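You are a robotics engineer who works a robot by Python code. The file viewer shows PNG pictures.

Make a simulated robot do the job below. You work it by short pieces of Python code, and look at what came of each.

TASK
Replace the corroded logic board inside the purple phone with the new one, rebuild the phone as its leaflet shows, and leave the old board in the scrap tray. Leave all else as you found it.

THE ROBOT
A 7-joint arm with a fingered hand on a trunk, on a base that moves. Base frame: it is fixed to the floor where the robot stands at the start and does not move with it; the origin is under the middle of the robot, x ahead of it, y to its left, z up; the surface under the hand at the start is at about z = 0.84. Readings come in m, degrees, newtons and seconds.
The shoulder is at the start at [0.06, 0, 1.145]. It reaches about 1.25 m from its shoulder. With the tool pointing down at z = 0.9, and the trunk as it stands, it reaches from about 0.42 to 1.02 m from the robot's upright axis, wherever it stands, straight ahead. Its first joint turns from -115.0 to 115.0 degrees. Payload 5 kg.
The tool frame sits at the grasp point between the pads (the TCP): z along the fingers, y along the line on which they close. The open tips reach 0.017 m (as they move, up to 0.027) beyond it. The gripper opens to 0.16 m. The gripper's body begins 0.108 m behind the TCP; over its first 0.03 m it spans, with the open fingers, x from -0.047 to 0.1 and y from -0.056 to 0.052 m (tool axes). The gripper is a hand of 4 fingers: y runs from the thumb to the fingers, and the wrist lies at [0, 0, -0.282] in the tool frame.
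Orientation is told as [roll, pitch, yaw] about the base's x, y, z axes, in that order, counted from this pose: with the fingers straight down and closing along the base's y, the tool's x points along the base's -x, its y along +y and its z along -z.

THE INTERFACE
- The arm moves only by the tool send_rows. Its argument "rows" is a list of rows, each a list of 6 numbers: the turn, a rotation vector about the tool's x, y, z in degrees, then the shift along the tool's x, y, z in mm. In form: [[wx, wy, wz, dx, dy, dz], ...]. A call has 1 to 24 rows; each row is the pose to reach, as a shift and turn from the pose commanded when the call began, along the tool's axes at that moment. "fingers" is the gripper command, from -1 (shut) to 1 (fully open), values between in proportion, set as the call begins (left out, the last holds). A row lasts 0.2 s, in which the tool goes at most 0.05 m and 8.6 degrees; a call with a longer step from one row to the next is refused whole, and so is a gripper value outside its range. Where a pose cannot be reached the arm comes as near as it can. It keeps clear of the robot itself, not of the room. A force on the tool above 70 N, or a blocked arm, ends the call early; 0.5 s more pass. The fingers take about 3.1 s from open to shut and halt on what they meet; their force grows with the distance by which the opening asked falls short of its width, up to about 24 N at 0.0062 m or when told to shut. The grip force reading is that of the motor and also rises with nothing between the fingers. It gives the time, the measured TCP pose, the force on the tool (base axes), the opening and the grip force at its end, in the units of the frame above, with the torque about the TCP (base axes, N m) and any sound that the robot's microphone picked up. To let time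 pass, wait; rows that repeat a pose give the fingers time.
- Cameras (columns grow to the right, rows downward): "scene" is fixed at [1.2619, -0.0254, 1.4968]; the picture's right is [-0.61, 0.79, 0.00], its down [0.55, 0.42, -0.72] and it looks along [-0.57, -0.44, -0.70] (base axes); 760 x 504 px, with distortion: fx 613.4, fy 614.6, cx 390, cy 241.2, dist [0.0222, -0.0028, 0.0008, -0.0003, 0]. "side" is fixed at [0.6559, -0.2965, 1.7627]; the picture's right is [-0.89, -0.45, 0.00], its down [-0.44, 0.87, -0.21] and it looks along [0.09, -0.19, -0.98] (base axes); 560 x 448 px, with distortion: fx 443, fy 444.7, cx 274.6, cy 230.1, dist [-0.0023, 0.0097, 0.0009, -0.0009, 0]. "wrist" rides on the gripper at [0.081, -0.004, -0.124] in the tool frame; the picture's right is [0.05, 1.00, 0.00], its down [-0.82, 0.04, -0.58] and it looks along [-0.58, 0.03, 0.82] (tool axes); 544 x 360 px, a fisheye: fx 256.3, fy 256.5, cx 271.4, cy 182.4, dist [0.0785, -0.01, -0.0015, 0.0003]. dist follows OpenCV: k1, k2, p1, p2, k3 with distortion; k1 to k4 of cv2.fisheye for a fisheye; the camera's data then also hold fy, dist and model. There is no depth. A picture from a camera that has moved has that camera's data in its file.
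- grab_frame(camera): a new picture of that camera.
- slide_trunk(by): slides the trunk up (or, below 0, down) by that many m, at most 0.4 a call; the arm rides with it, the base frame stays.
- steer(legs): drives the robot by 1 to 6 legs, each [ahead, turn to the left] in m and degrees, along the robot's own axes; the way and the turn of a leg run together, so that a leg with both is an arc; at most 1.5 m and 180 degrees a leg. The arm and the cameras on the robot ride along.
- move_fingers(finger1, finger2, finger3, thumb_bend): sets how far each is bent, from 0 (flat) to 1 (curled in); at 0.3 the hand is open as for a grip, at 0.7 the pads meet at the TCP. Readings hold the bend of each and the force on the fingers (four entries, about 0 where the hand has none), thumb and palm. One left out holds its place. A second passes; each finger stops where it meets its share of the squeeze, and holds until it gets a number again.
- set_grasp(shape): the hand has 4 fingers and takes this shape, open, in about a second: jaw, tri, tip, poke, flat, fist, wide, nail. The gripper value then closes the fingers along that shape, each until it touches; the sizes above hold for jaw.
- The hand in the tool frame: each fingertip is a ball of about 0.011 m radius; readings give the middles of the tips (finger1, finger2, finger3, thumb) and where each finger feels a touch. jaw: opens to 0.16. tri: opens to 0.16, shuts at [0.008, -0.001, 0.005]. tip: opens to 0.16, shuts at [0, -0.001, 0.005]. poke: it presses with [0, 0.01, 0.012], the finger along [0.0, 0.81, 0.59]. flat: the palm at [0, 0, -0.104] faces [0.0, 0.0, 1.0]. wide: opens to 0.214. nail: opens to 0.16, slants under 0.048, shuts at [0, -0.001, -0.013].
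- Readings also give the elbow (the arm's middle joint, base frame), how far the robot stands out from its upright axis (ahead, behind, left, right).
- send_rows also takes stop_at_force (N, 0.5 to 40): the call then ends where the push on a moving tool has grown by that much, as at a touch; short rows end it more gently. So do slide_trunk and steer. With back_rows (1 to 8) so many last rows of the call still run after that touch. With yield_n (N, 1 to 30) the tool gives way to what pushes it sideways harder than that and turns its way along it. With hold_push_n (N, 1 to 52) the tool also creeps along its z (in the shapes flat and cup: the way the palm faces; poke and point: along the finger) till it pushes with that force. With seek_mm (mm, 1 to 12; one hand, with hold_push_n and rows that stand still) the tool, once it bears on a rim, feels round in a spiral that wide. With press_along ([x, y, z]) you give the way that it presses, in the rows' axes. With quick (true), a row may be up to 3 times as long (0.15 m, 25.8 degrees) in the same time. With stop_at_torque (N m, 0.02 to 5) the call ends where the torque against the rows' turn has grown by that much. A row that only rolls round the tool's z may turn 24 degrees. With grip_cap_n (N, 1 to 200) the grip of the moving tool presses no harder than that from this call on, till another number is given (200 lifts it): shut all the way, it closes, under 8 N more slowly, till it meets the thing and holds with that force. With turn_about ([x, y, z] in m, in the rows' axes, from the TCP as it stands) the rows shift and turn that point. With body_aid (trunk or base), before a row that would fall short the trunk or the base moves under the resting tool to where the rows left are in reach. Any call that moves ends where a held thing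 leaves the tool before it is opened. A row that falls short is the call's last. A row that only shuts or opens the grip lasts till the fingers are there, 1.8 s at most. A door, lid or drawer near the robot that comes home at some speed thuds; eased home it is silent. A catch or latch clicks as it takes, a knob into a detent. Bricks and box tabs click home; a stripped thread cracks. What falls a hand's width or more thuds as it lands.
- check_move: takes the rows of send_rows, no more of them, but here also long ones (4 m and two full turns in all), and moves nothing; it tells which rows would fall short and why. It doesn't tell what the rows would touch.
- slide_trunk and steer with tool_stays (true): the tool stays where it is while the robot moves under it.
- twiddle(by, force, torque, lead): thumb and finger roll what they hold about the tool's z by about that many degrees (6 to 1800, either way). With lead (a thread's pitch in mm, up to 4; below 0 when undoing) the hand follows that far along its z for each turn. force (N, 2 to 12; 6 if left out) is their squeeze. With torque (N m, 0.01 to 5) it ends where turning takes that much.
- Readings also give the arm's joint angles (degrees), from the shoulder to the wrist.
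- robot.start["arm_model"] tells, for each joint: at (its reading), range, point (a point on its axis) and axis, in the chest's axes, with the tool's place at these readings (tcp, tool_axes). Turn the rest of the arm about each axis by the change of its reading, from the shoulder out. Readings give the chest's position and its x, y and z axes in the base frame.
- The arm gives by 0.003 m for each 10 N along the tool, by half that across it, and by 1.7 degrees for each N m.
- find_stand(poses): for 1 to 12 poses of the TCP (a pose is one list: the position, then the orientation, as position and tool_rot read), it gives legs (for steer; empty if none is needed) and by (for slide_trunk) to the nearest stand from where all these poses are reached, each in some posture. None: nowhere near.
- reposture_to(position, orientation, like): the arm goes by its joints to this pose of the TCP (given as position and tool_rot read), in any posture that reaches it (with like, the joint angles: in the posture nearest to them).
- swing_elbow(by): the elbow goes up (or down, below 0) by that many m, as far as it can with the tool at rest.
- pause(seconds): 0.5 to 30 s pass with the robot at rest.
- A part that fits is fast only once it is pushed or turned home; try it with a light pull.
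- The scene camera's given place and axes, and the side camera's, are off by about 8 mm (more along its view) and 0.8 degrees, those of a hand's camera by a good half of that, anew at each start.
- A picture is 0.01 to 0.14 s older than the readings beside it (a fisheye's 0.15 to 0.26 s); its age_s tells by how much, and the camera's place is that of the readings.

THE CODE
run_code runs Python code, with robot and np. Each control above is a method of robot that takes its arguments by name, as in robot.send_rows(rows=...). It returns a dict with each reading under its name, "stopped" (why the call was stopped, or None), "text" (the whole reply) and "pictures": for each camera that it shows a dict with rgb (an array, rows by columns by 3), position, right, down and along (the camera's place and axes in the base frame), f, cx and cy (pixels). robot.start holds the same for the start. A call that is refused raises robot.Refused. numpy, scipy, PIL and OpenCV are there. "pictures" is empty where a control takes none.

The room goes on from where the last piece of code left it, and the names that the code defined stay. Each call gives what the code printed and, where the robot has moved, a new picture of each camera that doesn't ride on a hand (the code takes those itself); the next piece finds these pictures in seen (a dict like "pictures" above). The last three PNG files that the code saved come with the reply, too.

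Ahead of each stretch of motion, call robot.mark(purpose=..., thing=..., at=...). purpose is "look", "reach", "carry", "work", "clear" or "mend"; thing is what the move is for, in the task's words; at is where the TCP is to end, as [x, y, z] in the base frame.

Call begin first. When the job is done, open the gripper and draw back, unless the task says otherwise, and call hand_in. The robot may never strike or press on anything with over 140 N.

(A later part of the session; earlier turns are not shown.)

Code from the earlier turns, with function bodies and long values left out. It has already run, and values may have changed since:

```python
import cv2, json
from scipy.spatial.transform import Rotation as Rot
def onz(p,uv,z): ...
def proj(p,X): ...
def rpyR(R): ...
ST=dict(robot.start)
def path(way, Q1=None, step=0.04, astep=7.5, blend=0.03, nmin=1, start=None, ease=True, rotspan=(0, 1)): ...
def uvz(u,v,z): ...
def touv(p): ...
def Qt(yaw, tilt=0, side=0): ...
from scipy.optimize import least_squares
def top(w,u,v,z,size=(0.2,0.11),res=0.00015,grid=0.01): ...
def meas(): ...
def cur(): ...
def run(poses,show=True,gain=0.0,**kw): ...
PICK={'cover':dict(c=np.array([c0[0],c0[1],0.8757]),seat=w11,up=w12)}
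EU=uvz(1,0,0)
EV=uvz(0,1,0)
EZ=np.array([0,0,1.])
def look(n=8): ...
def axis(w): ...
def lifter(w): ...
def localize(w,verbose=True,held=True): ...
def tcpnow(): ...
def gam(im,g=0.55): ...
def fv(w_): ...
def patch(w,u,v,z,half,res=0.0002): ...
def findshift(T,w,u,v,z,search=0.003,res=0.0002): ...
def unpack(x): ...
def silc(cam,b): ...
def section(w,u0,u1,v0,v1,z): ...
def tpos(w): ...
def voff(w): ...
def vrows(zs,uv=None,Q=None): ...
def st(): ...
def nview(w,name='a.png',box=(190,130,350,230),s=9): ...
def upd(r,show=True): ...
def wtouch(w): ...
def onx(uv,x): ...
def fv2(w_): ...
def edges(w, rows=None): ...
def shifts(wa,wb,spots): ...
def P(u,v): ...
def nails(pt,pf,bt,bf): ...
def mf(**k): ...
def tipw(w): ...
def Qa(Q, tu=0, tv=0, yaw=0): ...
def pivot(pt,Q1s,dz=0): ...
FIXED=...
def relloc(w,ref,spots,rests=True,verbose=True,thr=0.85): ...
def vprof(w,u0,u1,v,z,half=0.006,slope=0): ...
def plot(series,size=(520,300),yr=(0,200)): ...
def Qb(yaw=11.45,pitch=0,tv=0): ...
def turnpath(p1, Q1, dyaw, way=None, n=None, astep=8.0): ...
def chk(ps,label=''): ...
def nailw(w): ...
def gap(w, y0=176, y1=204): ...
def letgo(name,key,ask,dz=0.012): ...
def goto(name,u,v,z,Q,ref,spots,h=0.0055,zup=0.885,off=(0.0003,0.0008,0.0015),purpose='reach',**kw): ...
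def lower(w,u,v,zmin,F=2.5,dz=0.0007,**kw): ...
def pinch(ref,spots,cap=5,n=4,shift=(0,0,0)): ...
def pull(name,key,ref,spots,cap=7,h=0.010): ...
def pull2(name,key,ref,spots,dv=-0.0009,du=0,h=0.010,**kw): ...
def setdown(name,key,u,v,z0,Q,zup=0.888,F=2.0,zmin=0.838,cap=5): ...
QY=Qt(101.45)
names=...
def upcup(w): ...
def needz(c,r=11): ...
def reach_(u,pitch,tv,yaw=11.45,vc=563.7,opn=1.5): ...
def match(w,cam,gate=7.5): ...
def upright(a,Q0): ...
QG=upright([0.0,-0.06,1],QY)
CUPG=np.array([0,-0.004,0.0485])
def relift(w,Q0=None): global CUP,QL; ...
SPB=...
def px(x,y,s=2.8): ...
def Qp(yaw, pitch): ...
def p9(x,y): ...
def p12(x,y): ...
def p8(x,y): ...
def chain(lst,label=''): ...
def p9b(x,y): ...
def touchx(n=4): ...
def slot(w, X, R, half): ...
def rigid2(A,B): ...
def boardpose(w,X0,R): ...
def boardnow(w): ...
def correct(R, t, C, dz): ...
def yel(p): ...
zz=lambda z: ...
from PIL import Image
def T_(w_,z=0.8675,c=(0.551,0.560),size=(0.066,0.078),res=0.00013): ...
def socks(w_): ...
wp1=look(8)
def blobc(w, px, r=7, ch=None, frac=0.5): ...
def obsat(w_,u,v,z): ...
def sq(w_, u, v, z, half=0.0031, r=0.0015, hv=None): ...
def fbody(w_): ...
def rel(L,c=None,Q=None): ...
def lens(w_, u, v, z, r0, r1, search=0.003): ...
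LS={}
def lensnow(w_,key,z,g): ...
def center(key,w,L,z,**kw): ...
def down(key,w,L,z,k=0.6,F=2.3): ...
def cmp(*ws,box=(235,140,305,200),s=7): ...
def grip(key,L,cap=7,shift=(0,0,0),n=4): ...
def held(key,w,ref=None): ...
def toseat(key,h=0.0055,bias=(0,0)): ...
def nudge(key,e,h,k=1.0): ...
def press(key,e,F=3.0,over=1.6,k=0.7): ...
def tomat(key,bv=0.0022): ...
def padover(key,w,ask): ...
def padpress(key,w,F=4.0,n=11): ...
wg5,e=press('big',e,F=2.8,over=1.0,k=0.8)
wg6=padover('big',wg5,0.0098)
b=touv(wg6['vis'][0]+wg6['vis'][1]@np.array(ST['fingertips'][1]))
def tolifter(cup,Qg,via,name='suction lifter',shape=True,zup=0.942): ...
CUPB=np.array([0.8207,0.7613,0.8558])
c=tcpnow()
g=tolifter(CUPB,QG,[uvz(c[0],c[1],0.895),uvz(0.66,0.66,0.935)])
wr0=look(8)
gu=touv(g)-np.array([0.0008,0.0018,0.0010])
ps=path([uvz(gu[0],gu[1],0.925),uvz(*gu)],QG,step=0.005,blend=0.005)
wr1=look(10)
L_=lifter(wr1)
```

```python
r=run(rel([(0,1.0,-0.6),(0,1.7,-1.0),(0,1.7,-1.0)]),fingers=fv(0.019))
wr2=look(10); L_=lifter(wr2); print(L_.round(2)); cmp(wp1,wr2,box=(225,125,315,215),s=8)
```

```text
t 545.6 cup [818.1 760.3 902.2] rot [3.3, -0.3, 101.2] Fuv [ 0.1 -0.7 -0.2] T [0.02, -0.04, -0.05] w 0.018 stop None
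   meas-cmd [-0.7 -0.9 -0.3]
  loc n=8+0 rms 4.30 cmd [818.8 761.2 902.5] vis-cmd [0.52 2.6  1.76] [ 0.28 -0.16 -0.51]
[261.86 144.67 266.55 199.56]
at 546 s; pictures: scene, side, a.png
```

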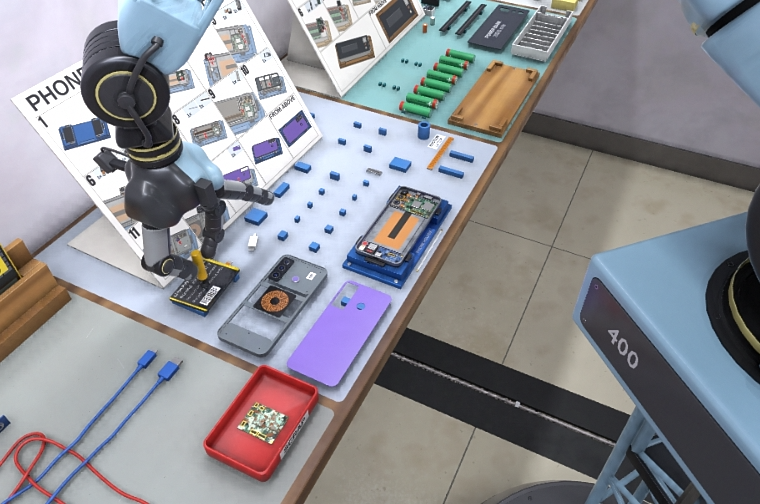

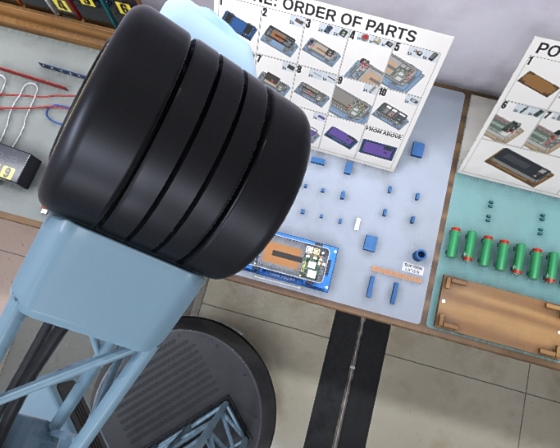

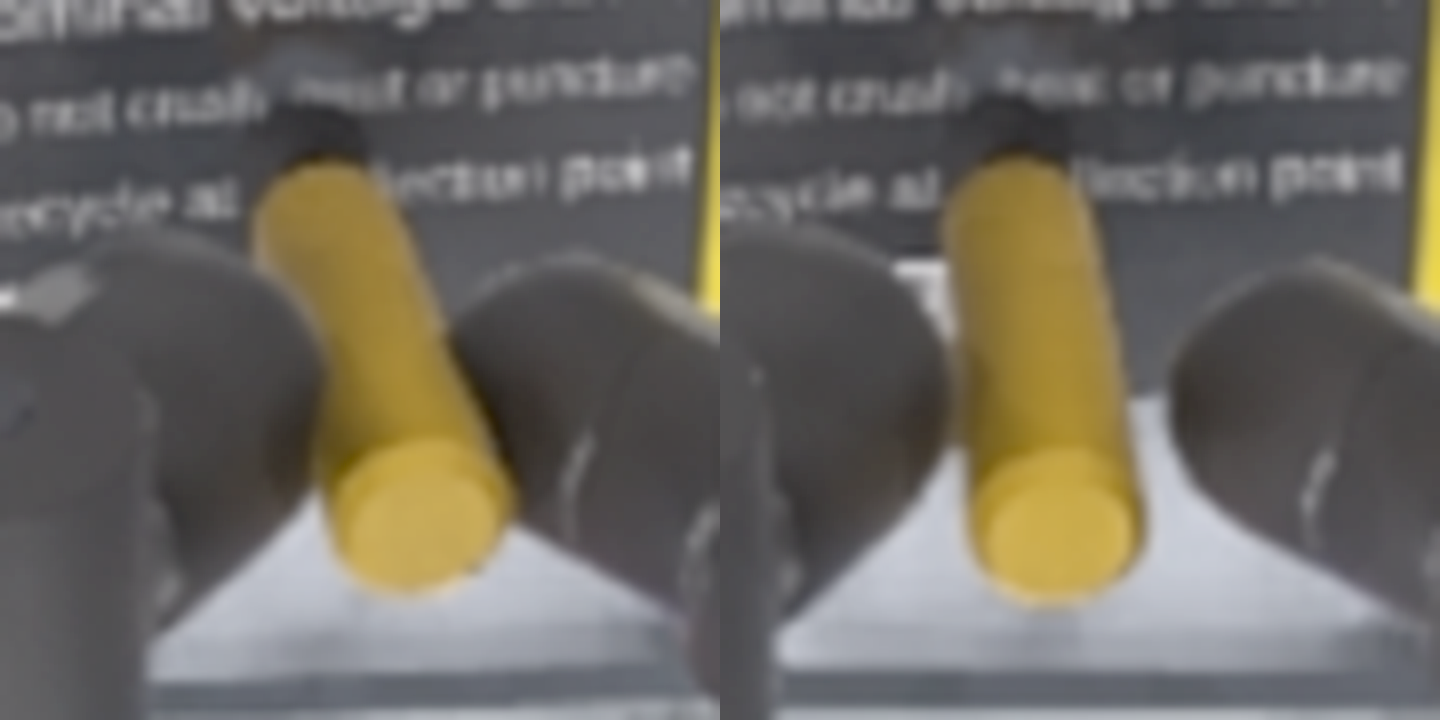

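```python
r=run(rel([(1.0,-0.2,0)]*4),fingers=-1,grip_cap_n=16); st(); touchx(4)
HELD=True; CUP=CUPG.copy(); QL=QG.copy()
wr3=look(10); relloc(wr3,wp1,FIXED); upcup(wr3); print(axis(wr3)[0]); cmp(wr2,wr3,box=(190,85,350,215),s=5)
```

```text
t 546.9 cup [820.  759.9 903.4] rot [3.3, -0.3, 101.2] Fuv [-0.1 -0.5 -0.4] T [-0.02, 0.01, 0.01] w 0.0094 stop None
   >> mean force: [-0.06, 0.05, 0.35]
   meas-cmd [ 0.2 -1.1  0.9]
   tips [-0.0002, 0.0119, 0.0065] [0.0004, -0.0181, 0.0034] touch [None, [-0.0001, 0.0053, 0.0047], None, [0.0007, -0.008, 0.0048]] ff [0.1, 14.4, 0.1, 0.0, 14.4, 0.1] 15.7 bend [0.11, 0.69, 0.11, 0.67] idle [0.0305, 0.1126, -0.005]
[-0.8  0.   0.   0.  -0.4  1.3  0.  -0.3] mean x -0.02 z [4.8 4.3]
  loc n=6+0 rms 1.73 cmd [820.9 761.  853.8] vis-cmd [0.92 1.59 1.43] [ 0.26 -0.15 -0.26] cup [821.8 760.1 855.2] L [263.9 145.3 267.9 200.7]
  rel n=5+1 rms 1.91 tcp [820.14 761.85 903.51] vis-cmd [0.33 0.85 1.06] [ 0.31 -0.13 -0.05]
   cup [821.37 759.12 854.88] cmd [820.9 761.  853.8]
[-0.92 -2.3 ]
at 549 s; pictures: scene, side, a.png
```

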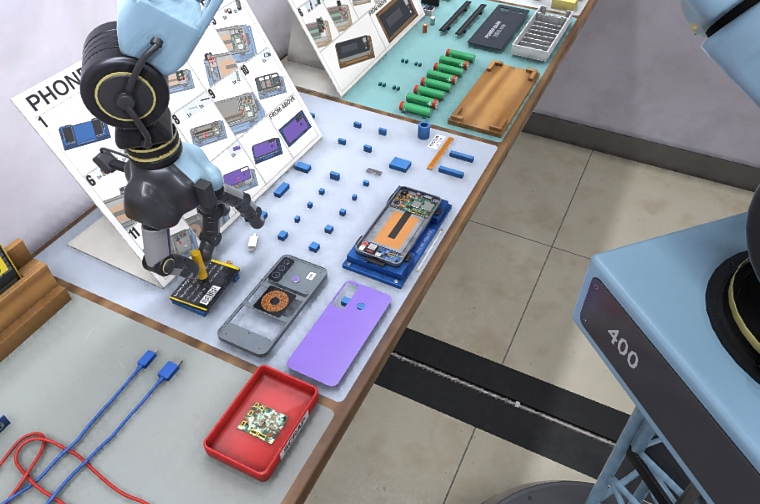

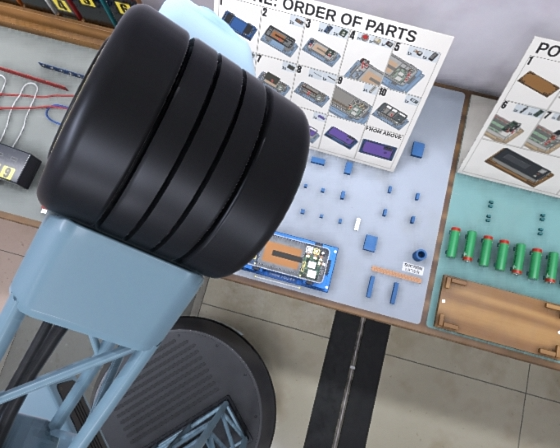

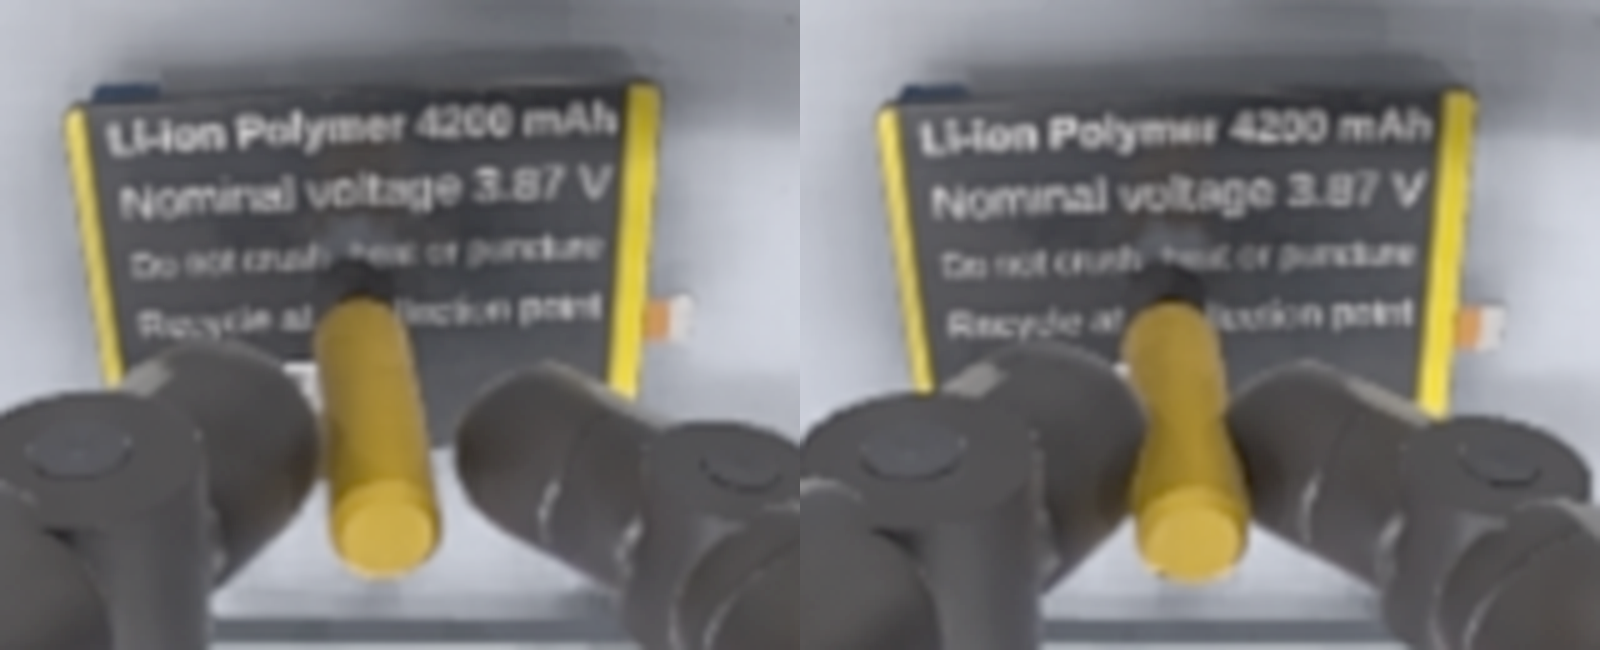

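```python
def ppatch(w_,X,eu,ev,half,res=0.0002):
    n=int(round(half/res)); a=np.arange(-n,n+1)*res; U,V=np.meshgrid(-a,-a)
    uv=proj(w_,(X+U[...,None]*eu+V[...,None]*ev).reshape(-1,3)).reshape(2*n+1,2*n+1,2).astype(np.float32)
    return cv2.remap(w_['rgb'].astype(np.float32),uv[...,0],uv[...,1],cv2.INTER_CUBIC,borderValue=(0,0,0))
def pshift(T,w_,X,eu,ev,search,res=0.0002):
    half=(T.shape[0]-1)/2*res; I=ppatch(w_,X,eu,ev,half+search,res); m=cv2.matchTemplate(np.sqrt(np.maximum(I,0)),np.sqrt(np.maximum(T,0)),cv2.TM_CCOEFF_NORMED)
    y,x=np.unravel_index(m.argmax(),m.shape); n=(m.shape[0]-1)//2
    if not(0<x<2*n and 0<y<2*n): return None,0
    dx=0.5*(m[y,x-1]-m[y,x+1])/(m[y,x-1]-2*m[y,x]+m[y,x+1]); dy=0.5*(m[y-1,x]-m[y+1,x])/(m[y-1,x]-2*m[y,x]+m[y+1,x])
    return X-eu*(x+dx-n)*res-ev*(y+dy-n)*res,float(m[y,x])
def partpose(w_,ref,spots,C,R,t,sz=0.0003,stilt=3.0,thr=0.8,search=(0.004,0.0015,0.001),verbose=True):
    # pose of a part as X -> R(X-C)+t, where X are its points when seated (as in ref); t is where its point C is now
    R0,t0=R.copy(),t.copy(); Xs=[uvz(*s[:3]) for s in spots]; Ts=[ppatch(ref,X,EU,EV,s[3]) for X,s in zip(Xs,spots)]
    for se in search:
        M=[];U=[]
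        for X,T in zip(Xs,Ts):
            Y,sc=pshift(T,w_,R@(X-C)+t,R@EU,R@EV,se)
            if sc>thr: M.append(X-C); U.append(proj(w_,Y)[0])
        M=np.array(M);U=np.array(U)
        def f(x):
            Rn=Rot.from_rotvec(x[3:]).as_matrix()@R0; return np.r_[(proj(w_,M@Rn.T+t0+x[:3])-U).ravel()/0.1,x[2]/sz,np.degrees(x[3:5])/stilt]
        s=least_squares(f,np.zeros(6),loss='soft_l1',x_scale=0.001); R=Rot.from_rotvec(s.x[3:]).as_matrix()@R0; t=t0+s.x[:3]
    n=touv(R@EZ); yaw=np.degrees(np.arctan2(np.cross(EU,R@EU)@EZ,EU@R@EU))
    if verbose: print('   part n=%d rms %.2f'%(len(M),np.sqrt(np.mean(s.fun[:-3]**2))),'off',(touv(t-C)*1000).round(2),'normal u,v',np.degrees(n[:2]).round(2),'yaw %.2f'%yaw)
    return R,t
for k in ['hover','seat','pressed']: w_=PICK['battery'][k]; print(k,(tpos(w_)*1000).round(1),(w_['cup']*1000).round(1))
Image.fromarray(np.vstack([gam(top(w_,0.612,0.563,0.8711,(0.11,0.075),0.0001),0.7) for w_ in (PICK['battery']['hover'],PICK['battery']['pressed'])])).save('a.png')
```

```text
hover [612.4 563.1 923.5] [615.  563.8 875. ]
seat [615.8 565.  920.8] [615.3 563.7 872.3]
pressed [615.8 565.  920.7] [615.3 563.7 872.2]
at 549 s; pictures: a.png
```

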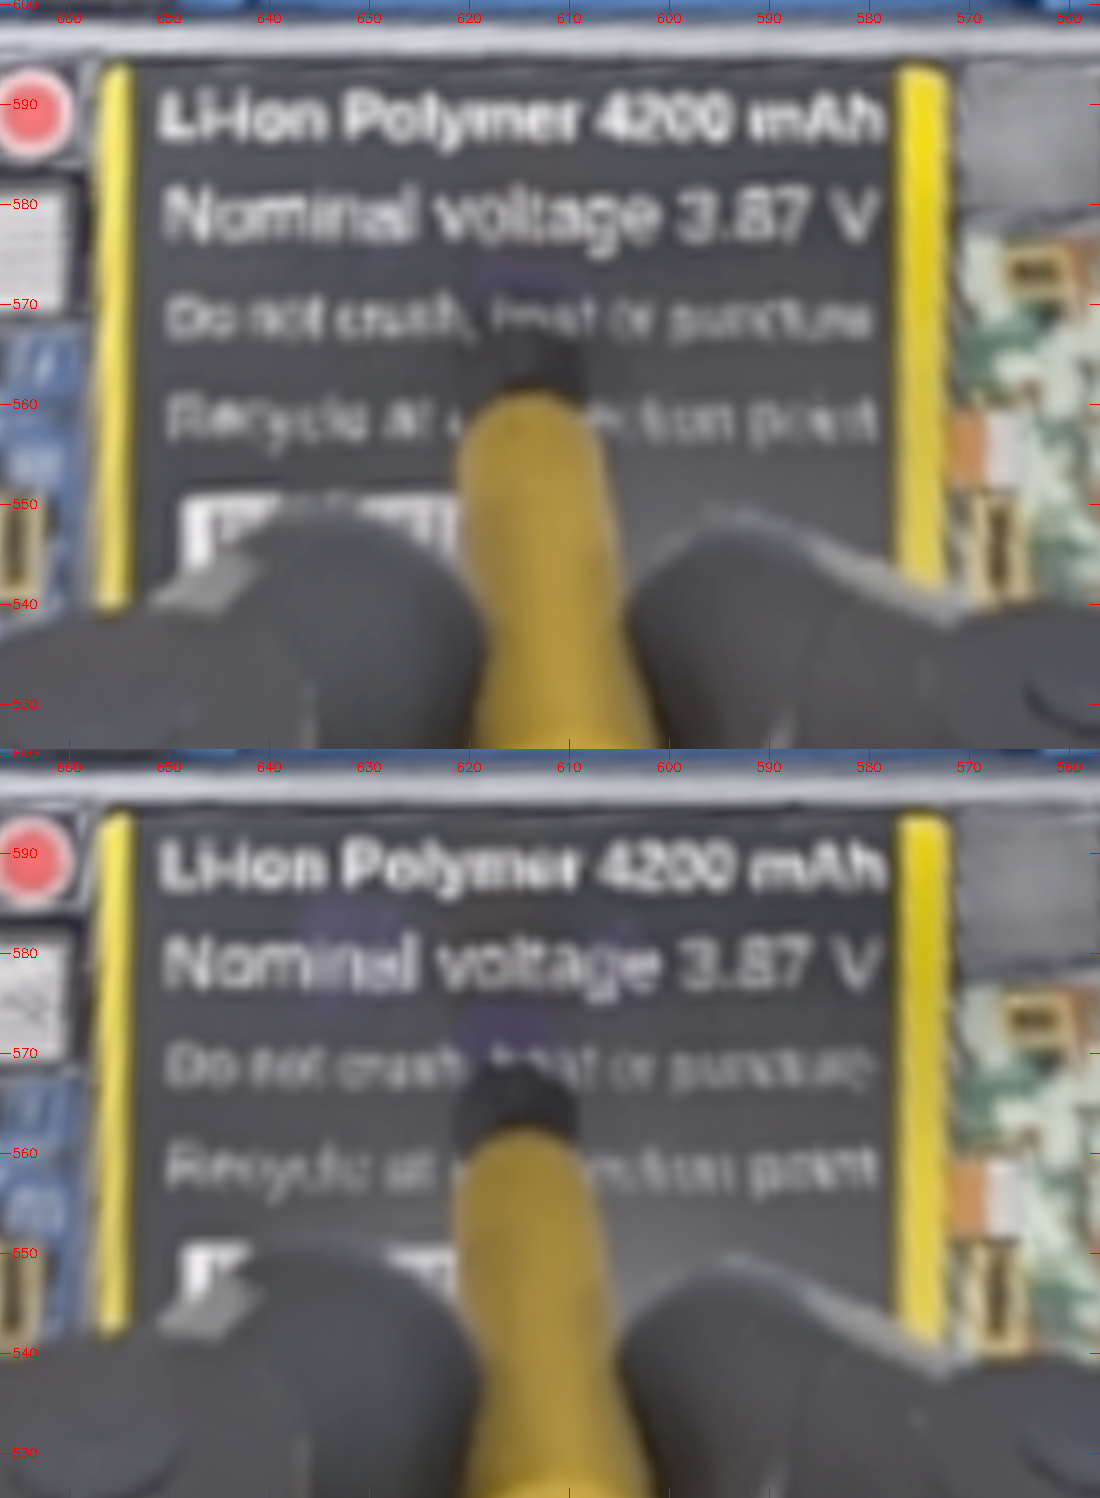

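```python
BREF=PICK['battery']['pressed']; zb_=0.8722
BSP=[(u,v,zb_,0.0042) for u,v in [(0.651,0.5885),(0.640,0.5885),(0.628,0.5885),(0.616,0.5885),(0.604,0.5885),(0.592,0.5885),(0.579,0.5885),(0.651,0.5787),(0.638,0.5787),(0.625,0.5787),(0.607,0.5787),(0.595,0.5787),(0.579,0.5787),(0.651,0.5688),(0.634,0.5688),(0.598,0.5688),(0.579,0.5688),(0.651,0.5588),(0.636,0.5588),(0.596,0.5588),(0.579,0.5588)]]
BCN=uvz(0.6153,0.5637,zb_)
best=None
for y0 in (-4,4):
    try:
        R0=Rot.from_euler('z',y0,degrees=True).as_matrix(); R_,t_=partpose(wr3,BREF,BSP,BCN,R0,uvz(0.8213,0.7595,wr3['cup'][2])); 
        if best is None or True: print(y0,(touv(t_)*1000).round(2))
    except Exception as ex: print(y0,ex)
partpose(PICK['battery']['hover'],BREF,BSP,BCN,np.eye(3),BCN.copy());
```

```text
part n=21 rms 1.44 off [204.83 197.59 -15.06] normal u,v [ 0.75 -0.14] yaw 3.96
-4 [820.13 761.29 857.14]
   part n=21 rms 1.45 off [204.83 197.59 -15.06] normal u,v [ 0.75 -0.11] yaw 3.96
4 [820.13 761.29 857.14]
   part n=21 rms 1.28 off [-0.02 -0.16 -0.19] normal u,v [0.4  0.17] yaw 0.14
at 549 s; pictures: none, as the robot has not moved
```

```python
zb_=0.8711; BSP=[(u,v,zb_,h) for u,v,_,h in BSP]; BCN=uvz(0.6153,0.5637,zb_)
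Rb,tb=partpose(wr3,BREF,BSP,BCN,Rot.from_euler('z',4,degrees=True).as_matrix(),uvz(0.8203,0.7613,0.856),sz=0.002,stilt=0.3)
def inhand(w_,R,t): pv,Qv=w_['vis']; return Qv.T@R,Qv.T@(t-pv)
def predict(w_,H): pv,Qv=w_['vis']; return Qv@H[0],pv+Qv@H[1]
HB=inhand(wr3,Rb,tb); print(HB[1]*1000)
pv,Qv=wr3['vis']; CUP=Qv.T@(onz(wr3,(wr3['L'][0]-0.7,wr3['L'][1]-1.35),tb[2])[0]-pv); print(CUP*1000)
Q1=Rot.from_euler('z',-3.96,degrees=True).as_matrix()@cur()[1]; QL=Q1.copy()
pT=BCN-Q1@HB[1]; gT=touv(pT)-np.array([0.0005,-0.0008,0.0]); c=tcpnow(); print(gT*1000)
robot.mark(purpose='carry',thing='battery',at=list(pT))
ps=[(uvz(c[0],c[1],c[2]+dz),cur()[1]) for dz in (0.001,0.004,0.009)]; run(ps+ps[-1:]); st()
wr4=look(8); relloc(wr4,wp1,FIXED); R_,t_=partpose(wr4,BREF,BSP,BCN,*predict(wr4,HB),sz=0.002); print(inhand(wr4,R_,t_)[1]*1000); cmp(wr3,wr4,box=(190,85,350,215),s=5)
```

```text
part n=21 rms 1.49 off [204.87 197.63 -15.  ] normal u,v [ 0.63 -0.04] yaw 3.92
[-0.2924 -2.7085 47.3399]
[-1.8793 -3.9654 47.2762]
[614.9112 564.8008 918.5171]
t 550.1 cup [826.5 761.6 958.5] rot [3.3, -0.3, 101.2] Fuv [-0.6  0.4 -0.9] T [0.04, 0.03, -0.02] w 0.0096 stop None
   meas-cmd [-0.1 -1.3  0. ]
   tips [-0.0002, 0.0119, 0.0065] [0.0003, -0.0168, 0.0033] touch [None, [0.0005, 0.0053, 0.0051], None, [-0.0002, -0.0081, 0.0036]] ff [0.0, 14.6, 0.1, 0.0, 14.6, 0.0] 16.1 bend [0.27, 0.69, 0.27, 0.67] idle [0.0298, 0.094, 0.0052]
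  loc n=7+0 rms 1.43 cmd [820.9 759.1 864. ] vis-cmd [1.72 1.04 1.29] [ 0.27 -0.13 -0.36] cup [822.6 759.5 864.1] L [263.9 145.4 267.8 200.7]
  rel n=6+1 rms 2.44 tcp [818.62 760.52 910.58] vis-cmd [-1.19 -0.48 -0.87] [ 0.32 -0.09 -0.15]
   part n=21 rms 1.40 off [203.31 196.25  -7.92] normal u,v [0.82 0.04] yaw 3.88
[-0.3241 -2.7045 47.3253]
at 550 s; pictures: scene, side, a.png
```

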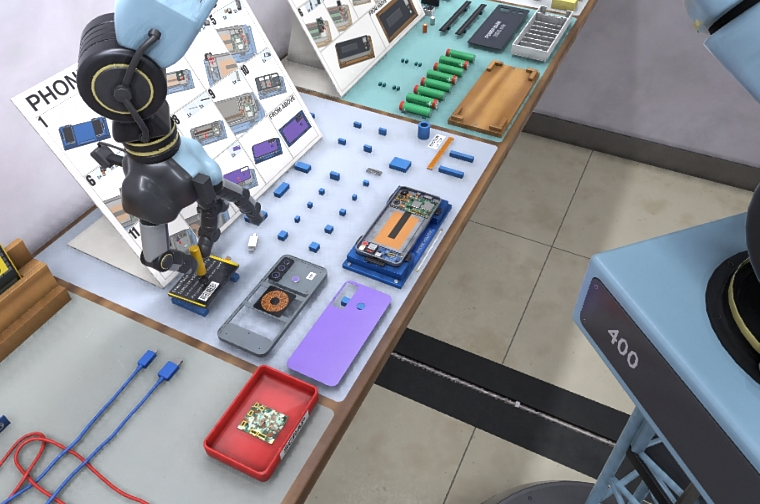

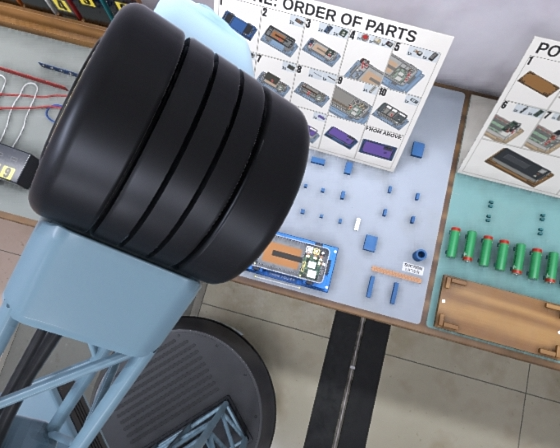

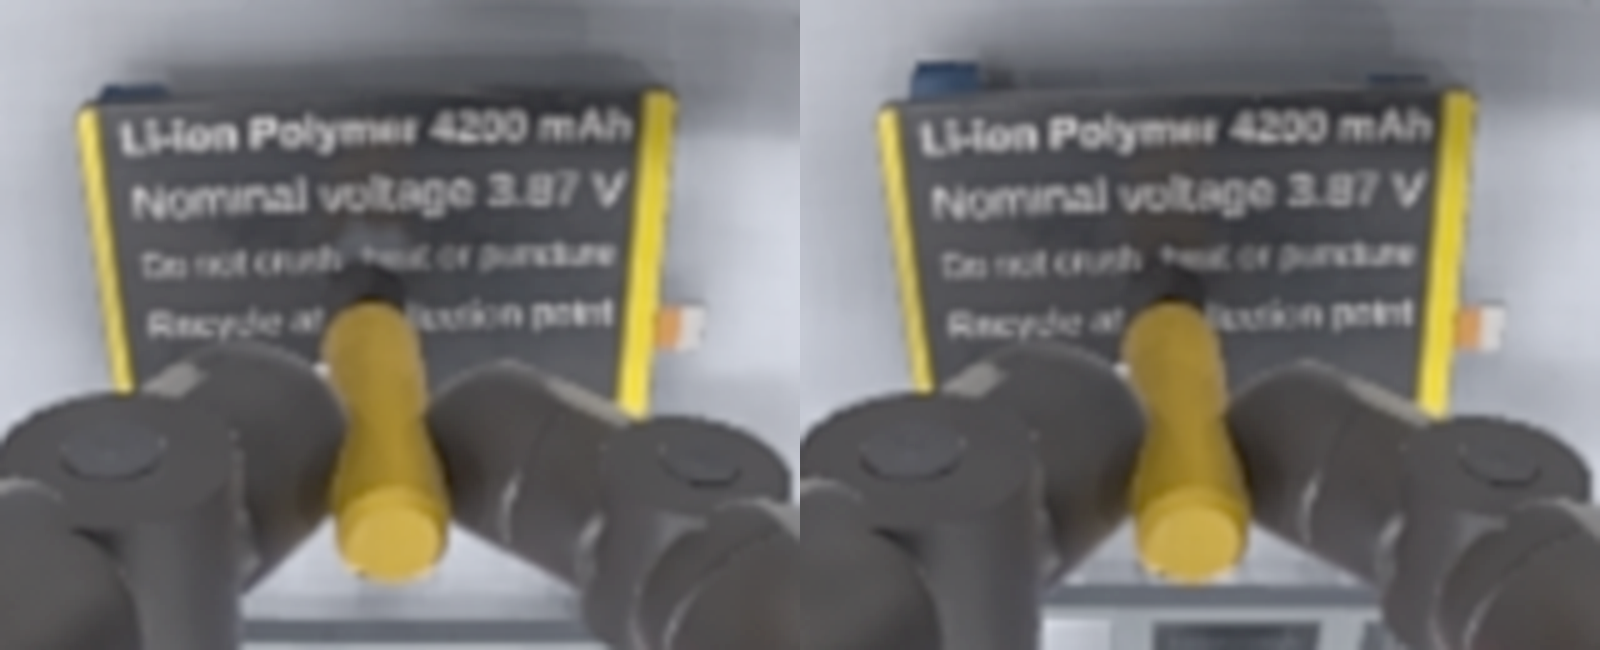

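```python
print(R0)
import types
used={}
for n_,f_ in list(globals().items()):
    if isinstance(f_,types.FunctionType) and f_.__globals__ is globals():
        def names(co): 
            s_=set(co.co_names)
            for k_ in co.co_consts:
                if isinstance(k_,types.CodeType): s_|=names(k_)
            return s_
        for m_ in names(f_.__code__):
            if m_ in globals() and not isinstance(globals()[m_],(types.FunctionType,types.ModuleType,type)): used.setdefault(m_,[]).append(n_)
print({k:v[:4] for k,v in used.items()})
```

```text
[[ 0.9976 -0.0698  0.    ]
 [ 0.0698  0.9976  0.    ]
 [ 0.      0.      1.    ]]
{'c_': ['rays', 'proj', 'plot'], 'T': ['rays', 'rowsfor', 'path', 'camat'], 'R0': ['Rrpy', 'rpyR'], 'CMD': ['cur', 'run'], 'ST': ['upd', 'meas', 'peel', 'st'], 'r_': ['rowsfor', 'path', 'localize', 'fitpose'], 'robot': ['run', 'check', 'wr', 'avg'], 'ANG': ['uvz', 'touv', 'floor', 'top'], 'W': ['camat', 'campose'], 'CR': ['camat', 'setcam'], 'CT': ['camat', 'setcam'], 'WP': ['wr', 'look'], 'line': ['zoom', 'top', 'plot'], 'QL': ['tcp', 'zrows', 'lean', 'relift'], 'CUP': ['tcp', 'cupnow', 'localize', '_upd0'], 'EU': ['lean', 'sil', 'patch', 'silc'], 'EZ': ['lean', 'sil', 'fitpose', 'patch'], 'EV': ['lean', 'sil', 'patch', 'silc'], '_g': ['sil', 'silc'], 'ZM': ['sil', 'match', 'silc'], 'BX': ['match', 'localize', 'relloc'], 'NT': ['rawpose', 'campose'], 'NR': ['rawpose', 'campose'], 'nF': ['unpack'], 'nU': ['unpack'], 'x': ['lifter', 'localize', 'fitpose', 'relloc'], 'TC': ['localize', 'axis', 'onx'], 'CUPZ': ['localize', 'axis'], 'HID': ['localize', 'relloc'], 'HELD': ['localize'], 'OFF': ['cmdfor', 'land'], 'LOG': ['_upd0'], 'NT_': ['nailw'], 'NF_': ['nailw'], 'PICK': ['setdown', 'letgo', 'pull', 'pull2'], 'QY': ['relift'], 'OBST': ['needz'],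 'SOCKM': ['boardpose', 'boardnow'], 'SHALF': ['boardpose'], 'BC': ['boardpose'], 'SOCKT': ['boardnow'], 'c': ['zz'], 'p': ['zz'], 'Q': ['zz'], 'H6': ['socks'], 'I3': ['socks'], 'S6': ['socks'], 'LR': ['lensnow'], 'GO': ['tomat', 'center', 'down'], 'LM': ['tomat', 'center', 'down', 'grip'], 'QK': ['tomat', 'toseat'], 'NAME': ['tomat', 'toseat', 'press', 'padover'], 'ASK': ['tomat'], 'HOLD': ['grip', 'held', 'toseat', 'press'], 'SP5': ['held', 'padover', 'padpress'], 'LS': ['held', 'toseat', 'press', 'padover'], 'CUPG': ['tolifter']}
at 550 s; pictures: none, as the robot has not moved
```

```python
R0=np.diag([-1.,1.,-1.]); print(Rot.from_matrix(meas()[1]@cur()[1].T).as_rotvec(degrees=True), np.allclose(Qt(101.45),QY))
c=tcpnow(); robot.mark(purpose='carry',thing='battery',at=list(pT))
ps=path([uvz(c[0]-0.004,c[1]-0.004,0.940),uvz(gT[0]+0.004,gT[1]+0.004,0.940),uvz(gT[0],gT[1],gT[2]+0.014),uvz(gT[0],gT[1],gT[2]+0.009)],QL,step=0.025,blend=0.016,rotspan=(0.1,0.8)); chk(ps[:24]); run(ps+ps[-1:]); st()
SPC=[s for s in SPB[:-1] if not (0.657<s[0]<0.67 and s[1]>0.57)]+[(0.5475,0.5853,0.8725,0.005),(0.5343,0.5852,0.8725,0.004)]
wr5=look(10); relloc(wr5,BREF,SPB[:-1]); Rb,tb=partpose(wr5,BREF,BSP,BCN,*predict(wr5,HB),sz=0.002); print(inhand(wr5,Rb,tb)[1]*1000); cmp(PICK['battery']['up'],wr5,box=(190,85,350,215),s=5)
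```

```text
[ 0.3204 -0.0721 -0.2503] True
 every row is in reach
t 554.5 cup [617.9 560.1 880.6] rot [3.0, -0.4, 97.5] Fuv [ 0.7 -0.4 -0.8] T [0.01, 0.0, 0.0] w 0.0096 stop None
   meas-cmd [ 1.3 -2.6  0.5]
   tips [-0.0002, 0.0119, 0.0065] [0.0003, -0.0168, 0.0033] touch [None, [-0.0005, 0.0046, 0.005], None, [0.0003, -0.0085, 0.0042]] ff [0.1, 14.6, 0.0, 0.0, 14.6, 0.0] 15.8 bend [0.27, 0.69, 0.27, 0.67] idle [0.0298, 0.094, 0.0052]
  loc n=2+0 rms 0.40 cmd [616.2 563.  880.1] vis-cmd [ 2.32 -0.51  0.72] [ 0.46 -0.36 -0.1 ] cup [618.4 561.9 879.6] L [264.  145.4 268.2 200.9]
  rel n=2+10 rms 1.38 tcp [616.19 564.01 928.03] vis-cmd [ 1.28 -0.8   0.52] [ 0.36 -0.7  -0.18]
   part n=21 rms 1.39 off [ 1.4  -0.15  9.55] normal u,v [ 0.07 -0.04] yaw -0.16
[-0.2649 -2.7046 47.3077]
at 555 s; pictures: scene, side, a.png
```

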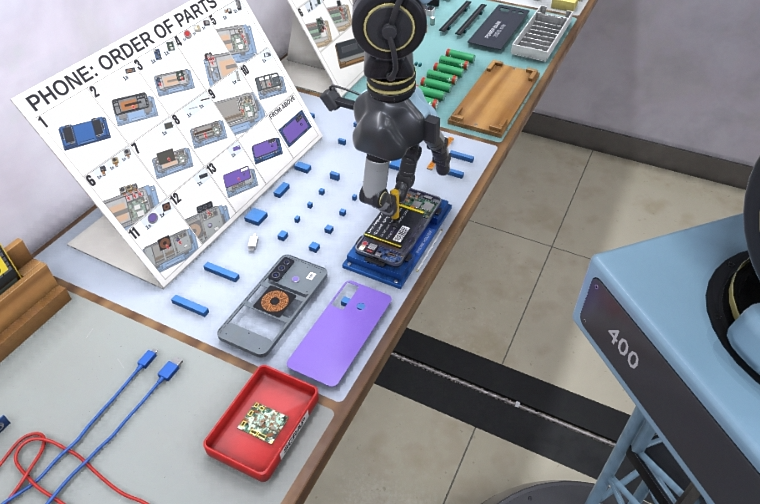

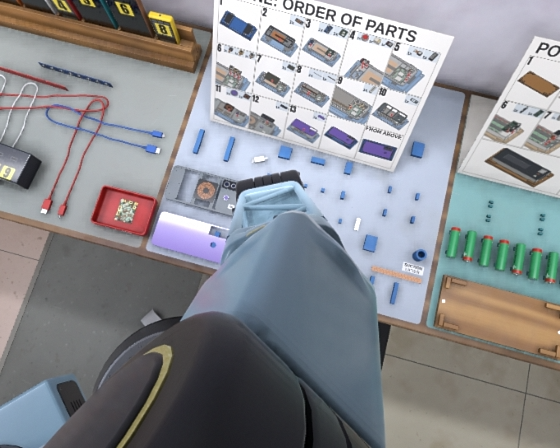

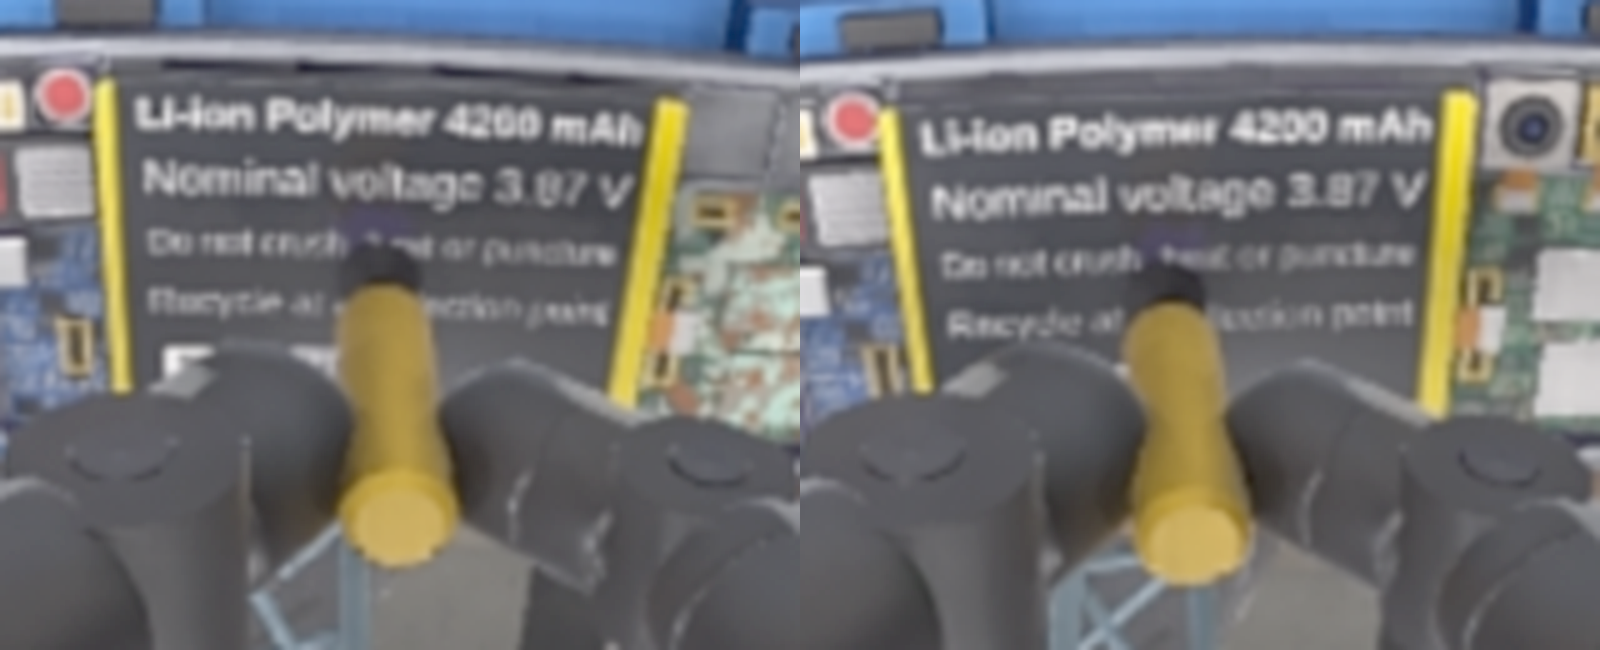

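```python
def fixmove(R,t,C,h,k=1.0,tilt=False,n=3,F=2.5,**kw):
    p,Q=cur(); yaw=np.arctan2(np.cross(EU,R@EU)@EZ,EU@R@EU); Rc_=R.T if tilt else Rot.from_euler('z',-yaw).as_matrix()
    d=C+EZ*h-t; d[:2]*=k; arm=Q@HP[1]; ps=[]
    for i in range(n):
        f=min(1,(i+1)/(n-1)) if n>1 else 1; fz=(i+1)/n; Ri=Rot.from_rotvec(Rot.from_matrix(Rc_).as_rotvec()*f).as_matrix(); ps.append((p+arm-Ri@arm+d*[f,f,fz],Ri@Q))
    return run(ps+ps[-1:],stop_at_force=F,**kw)
HP=HB
def batnow():
    w=look(10); relloc(w,BREF,SPB[:-1]); R,t=partpose(w,BREF,BSP,BCN,*predict(w,HB),sz=0.002); print('   in hand',(inhand(w,R,t)[1]*1000).round(2)); return w,R,t
fixmove(Rb,tb,BCN,0.0052); wr6,Rb,tb=batnow(); cmp(BREF,wr6,box=(190,85,350,215),s=5)
```

```text
t 555.5 cup [615.1 562.2 876.7] rot [3.2, -0.3, 97.5] Fuv [ 0.3 -0.  -0.6] T [-0.01, -0.01, 0.0] w 0.0096 stop None
   meas-cmd [ 0.1 -0.7  0.9]
  loc n=2+0 rms 0.30 cmd [614.8 563.1 875.7] vis-cmd [ 1.38 -0.24  1.68] [ 0.36 -0.26 -0.29] cup [616.1 562.3 876.2] L [264.  145.3 268.3 200.8]
  rel n=2+11 rms 1.54 tcp [614.02 564.47 924.59] vis-cmd [ 0.51 -0.48  1.43] [ 0.29 -0.55 -0.33]
   part n=21 rms 1.40 off [-0.92  0.39  6.13] normal u,v [ 0.27 -0.17] yaw -0.15
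   in hand [-0.22 -2.69 47.29]
at 556 s; pictures: scene, side, a.png
```

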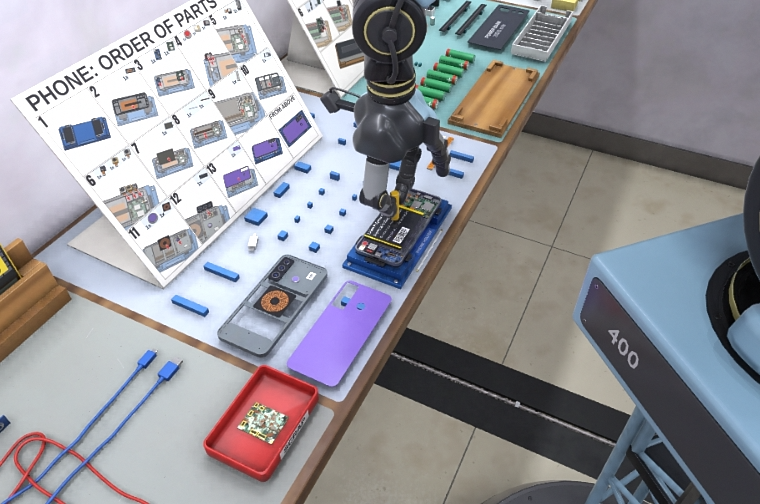

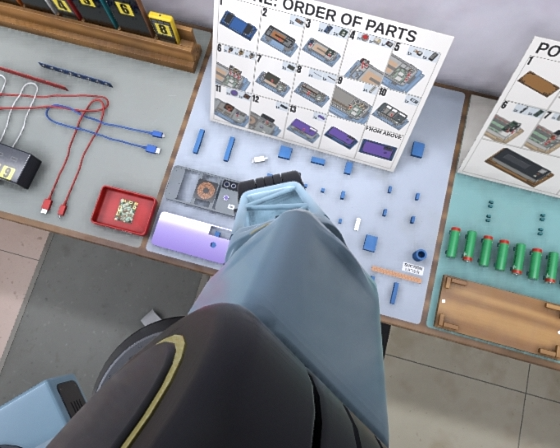

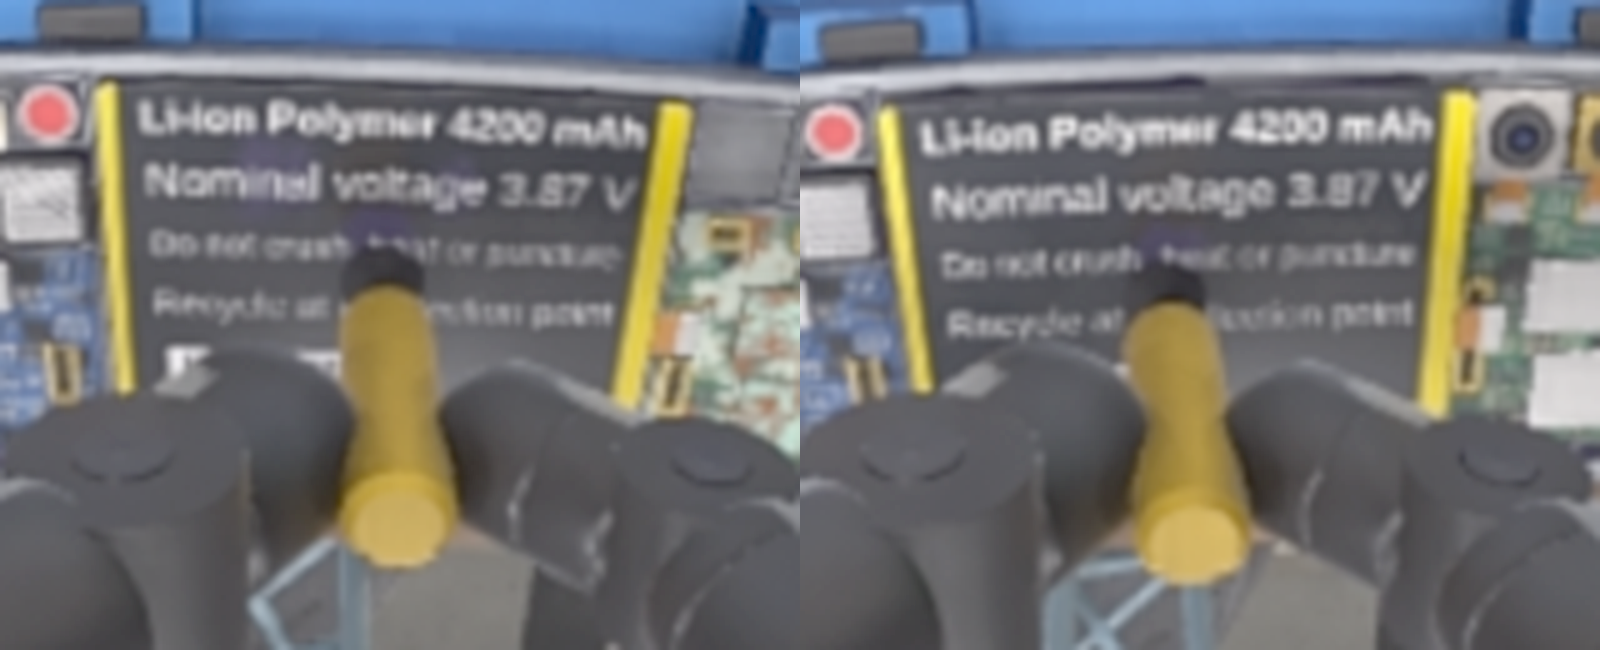

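```python
fixmove(Rb,tb,BCN,0.0030,k=0.65); wr7,Rb,tb=batnow(); cmp(BREF,wr7,box=(190,85,350,215),s=5)
```

```text
t 556.6 cup [616.7 561.5 872.9] rot [3.2, -0.3, 97.5] Fuv [ 0.3 -0.5 -0.8] T [0.04, -0.05, 0.01] w 0.0096 stop None
   meas-cmd [ 1.2 -1.1  0.3]
  loc n=2+0 rms 0.37 cmd [615.3 562.9 872.6] vis-cmd [1.62 0.05 1.62] [ 0.33 -0.27 -0.42] cup [617.1 562.2 873. ] L [263.7 145.5 267.9 200.7]
  rel n=2+13 rms 1.88 tcp [614.95 564.68 921.44] vis-cmd [ 0.84 -0.01  1.4 ] [ 0.23 -0.57 -0.51]
   part n=21 rms 1.32 off [0.04 0.36 3.02] normal u,v [0.15 0.37] yaw -0.14
   in hand [-0.53 -2.69 47.24]
at 557 s; pictures: scene, side, a.png
```

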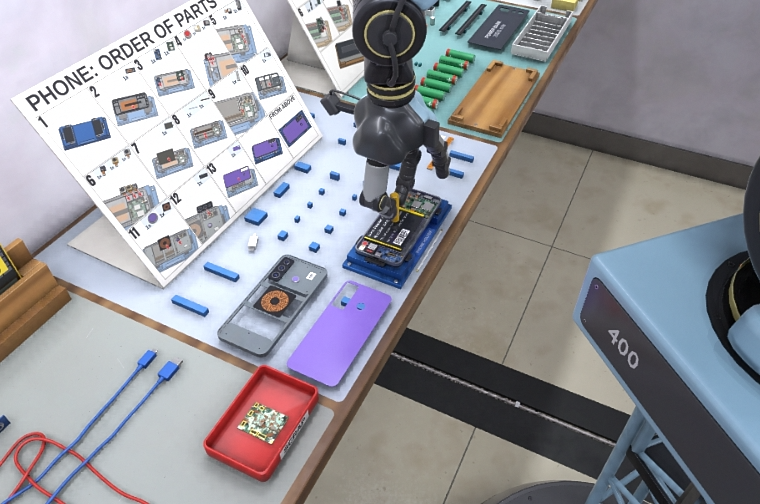

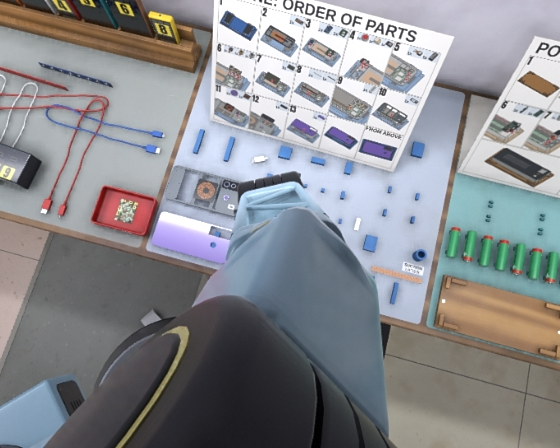

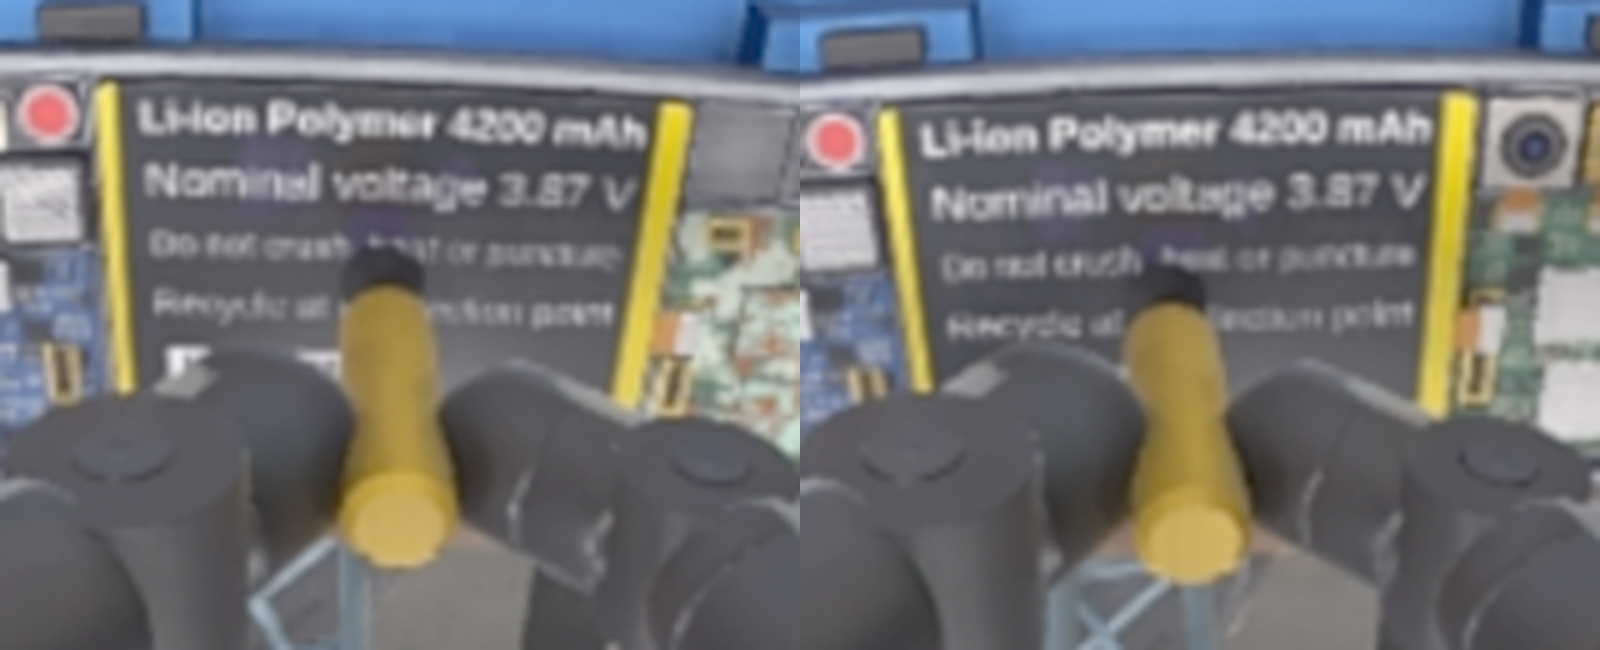

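```python
robot.mark(purpose='work',thing='battery',at=list(pT))
r=run(rel([(0,-0.3,-0.6*(i+1)) for i in range(10)]),stop_at_force=6); st(); wr8,Rb,tb=batnow(); cmp(BREF,wr8,box=(190,85,350,215),s=5)
```

```text
t 559.1 cup [616.9 562.8 871.1] rot [3.2, -0.3, 97.5] Fuv [-0.2 -0.9  1. ] T [0.02, 0.02, 0.01] w 0.009 stop stopped in row 10: the force on the tool changed by as much as was asked; the commanded pose now lies on the row's line, as far along as the tool got
   >> heard: snap
   >> stopped in row 10: the force on the tool changed by as much as was asked; the commanded pose now lies on the row's line, as far along as the tool got
   tips [-0.0009, 0.0133, 0.006] [0.0003, -0.0168, 0.0033] touch [None, [-0.0005, 0.005, 0.0051], None, [-0.0007, -0.0072, 0.0037]] ff [0.0, 14.6, 0.0, 0.0, 15.0, 0.0] 15.5 bend [0.27, 0.69, 0.27, 0.67] idle [0.0298, 0.094, 0.0052]
  loc n=2+0 rms 0.26 cmd [615.3 562.6 871.1] vis-cmd [ 1.28  0.34 -0.02] [ 0.37 -0.27 -0.38] cup [616.7 561.7 869.8] L [263.8 146.1 268.7 200.7]
  rel n=2+13 rms 1.53 tcp [614.56 564.88 918.22] vis-cmd [ 0.46  0.49 -0.28] [ 0.43 -0.49 -0.49]
   part n=21 rms 1.74 off [ 0.03 -0.11 -0.27] normal u,v [-0.06  0.1 ] yaw -0.24
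   in hand [-1.04 -3.06 47.3 ]
at 559 s; pictures: scene, side, a.png
```

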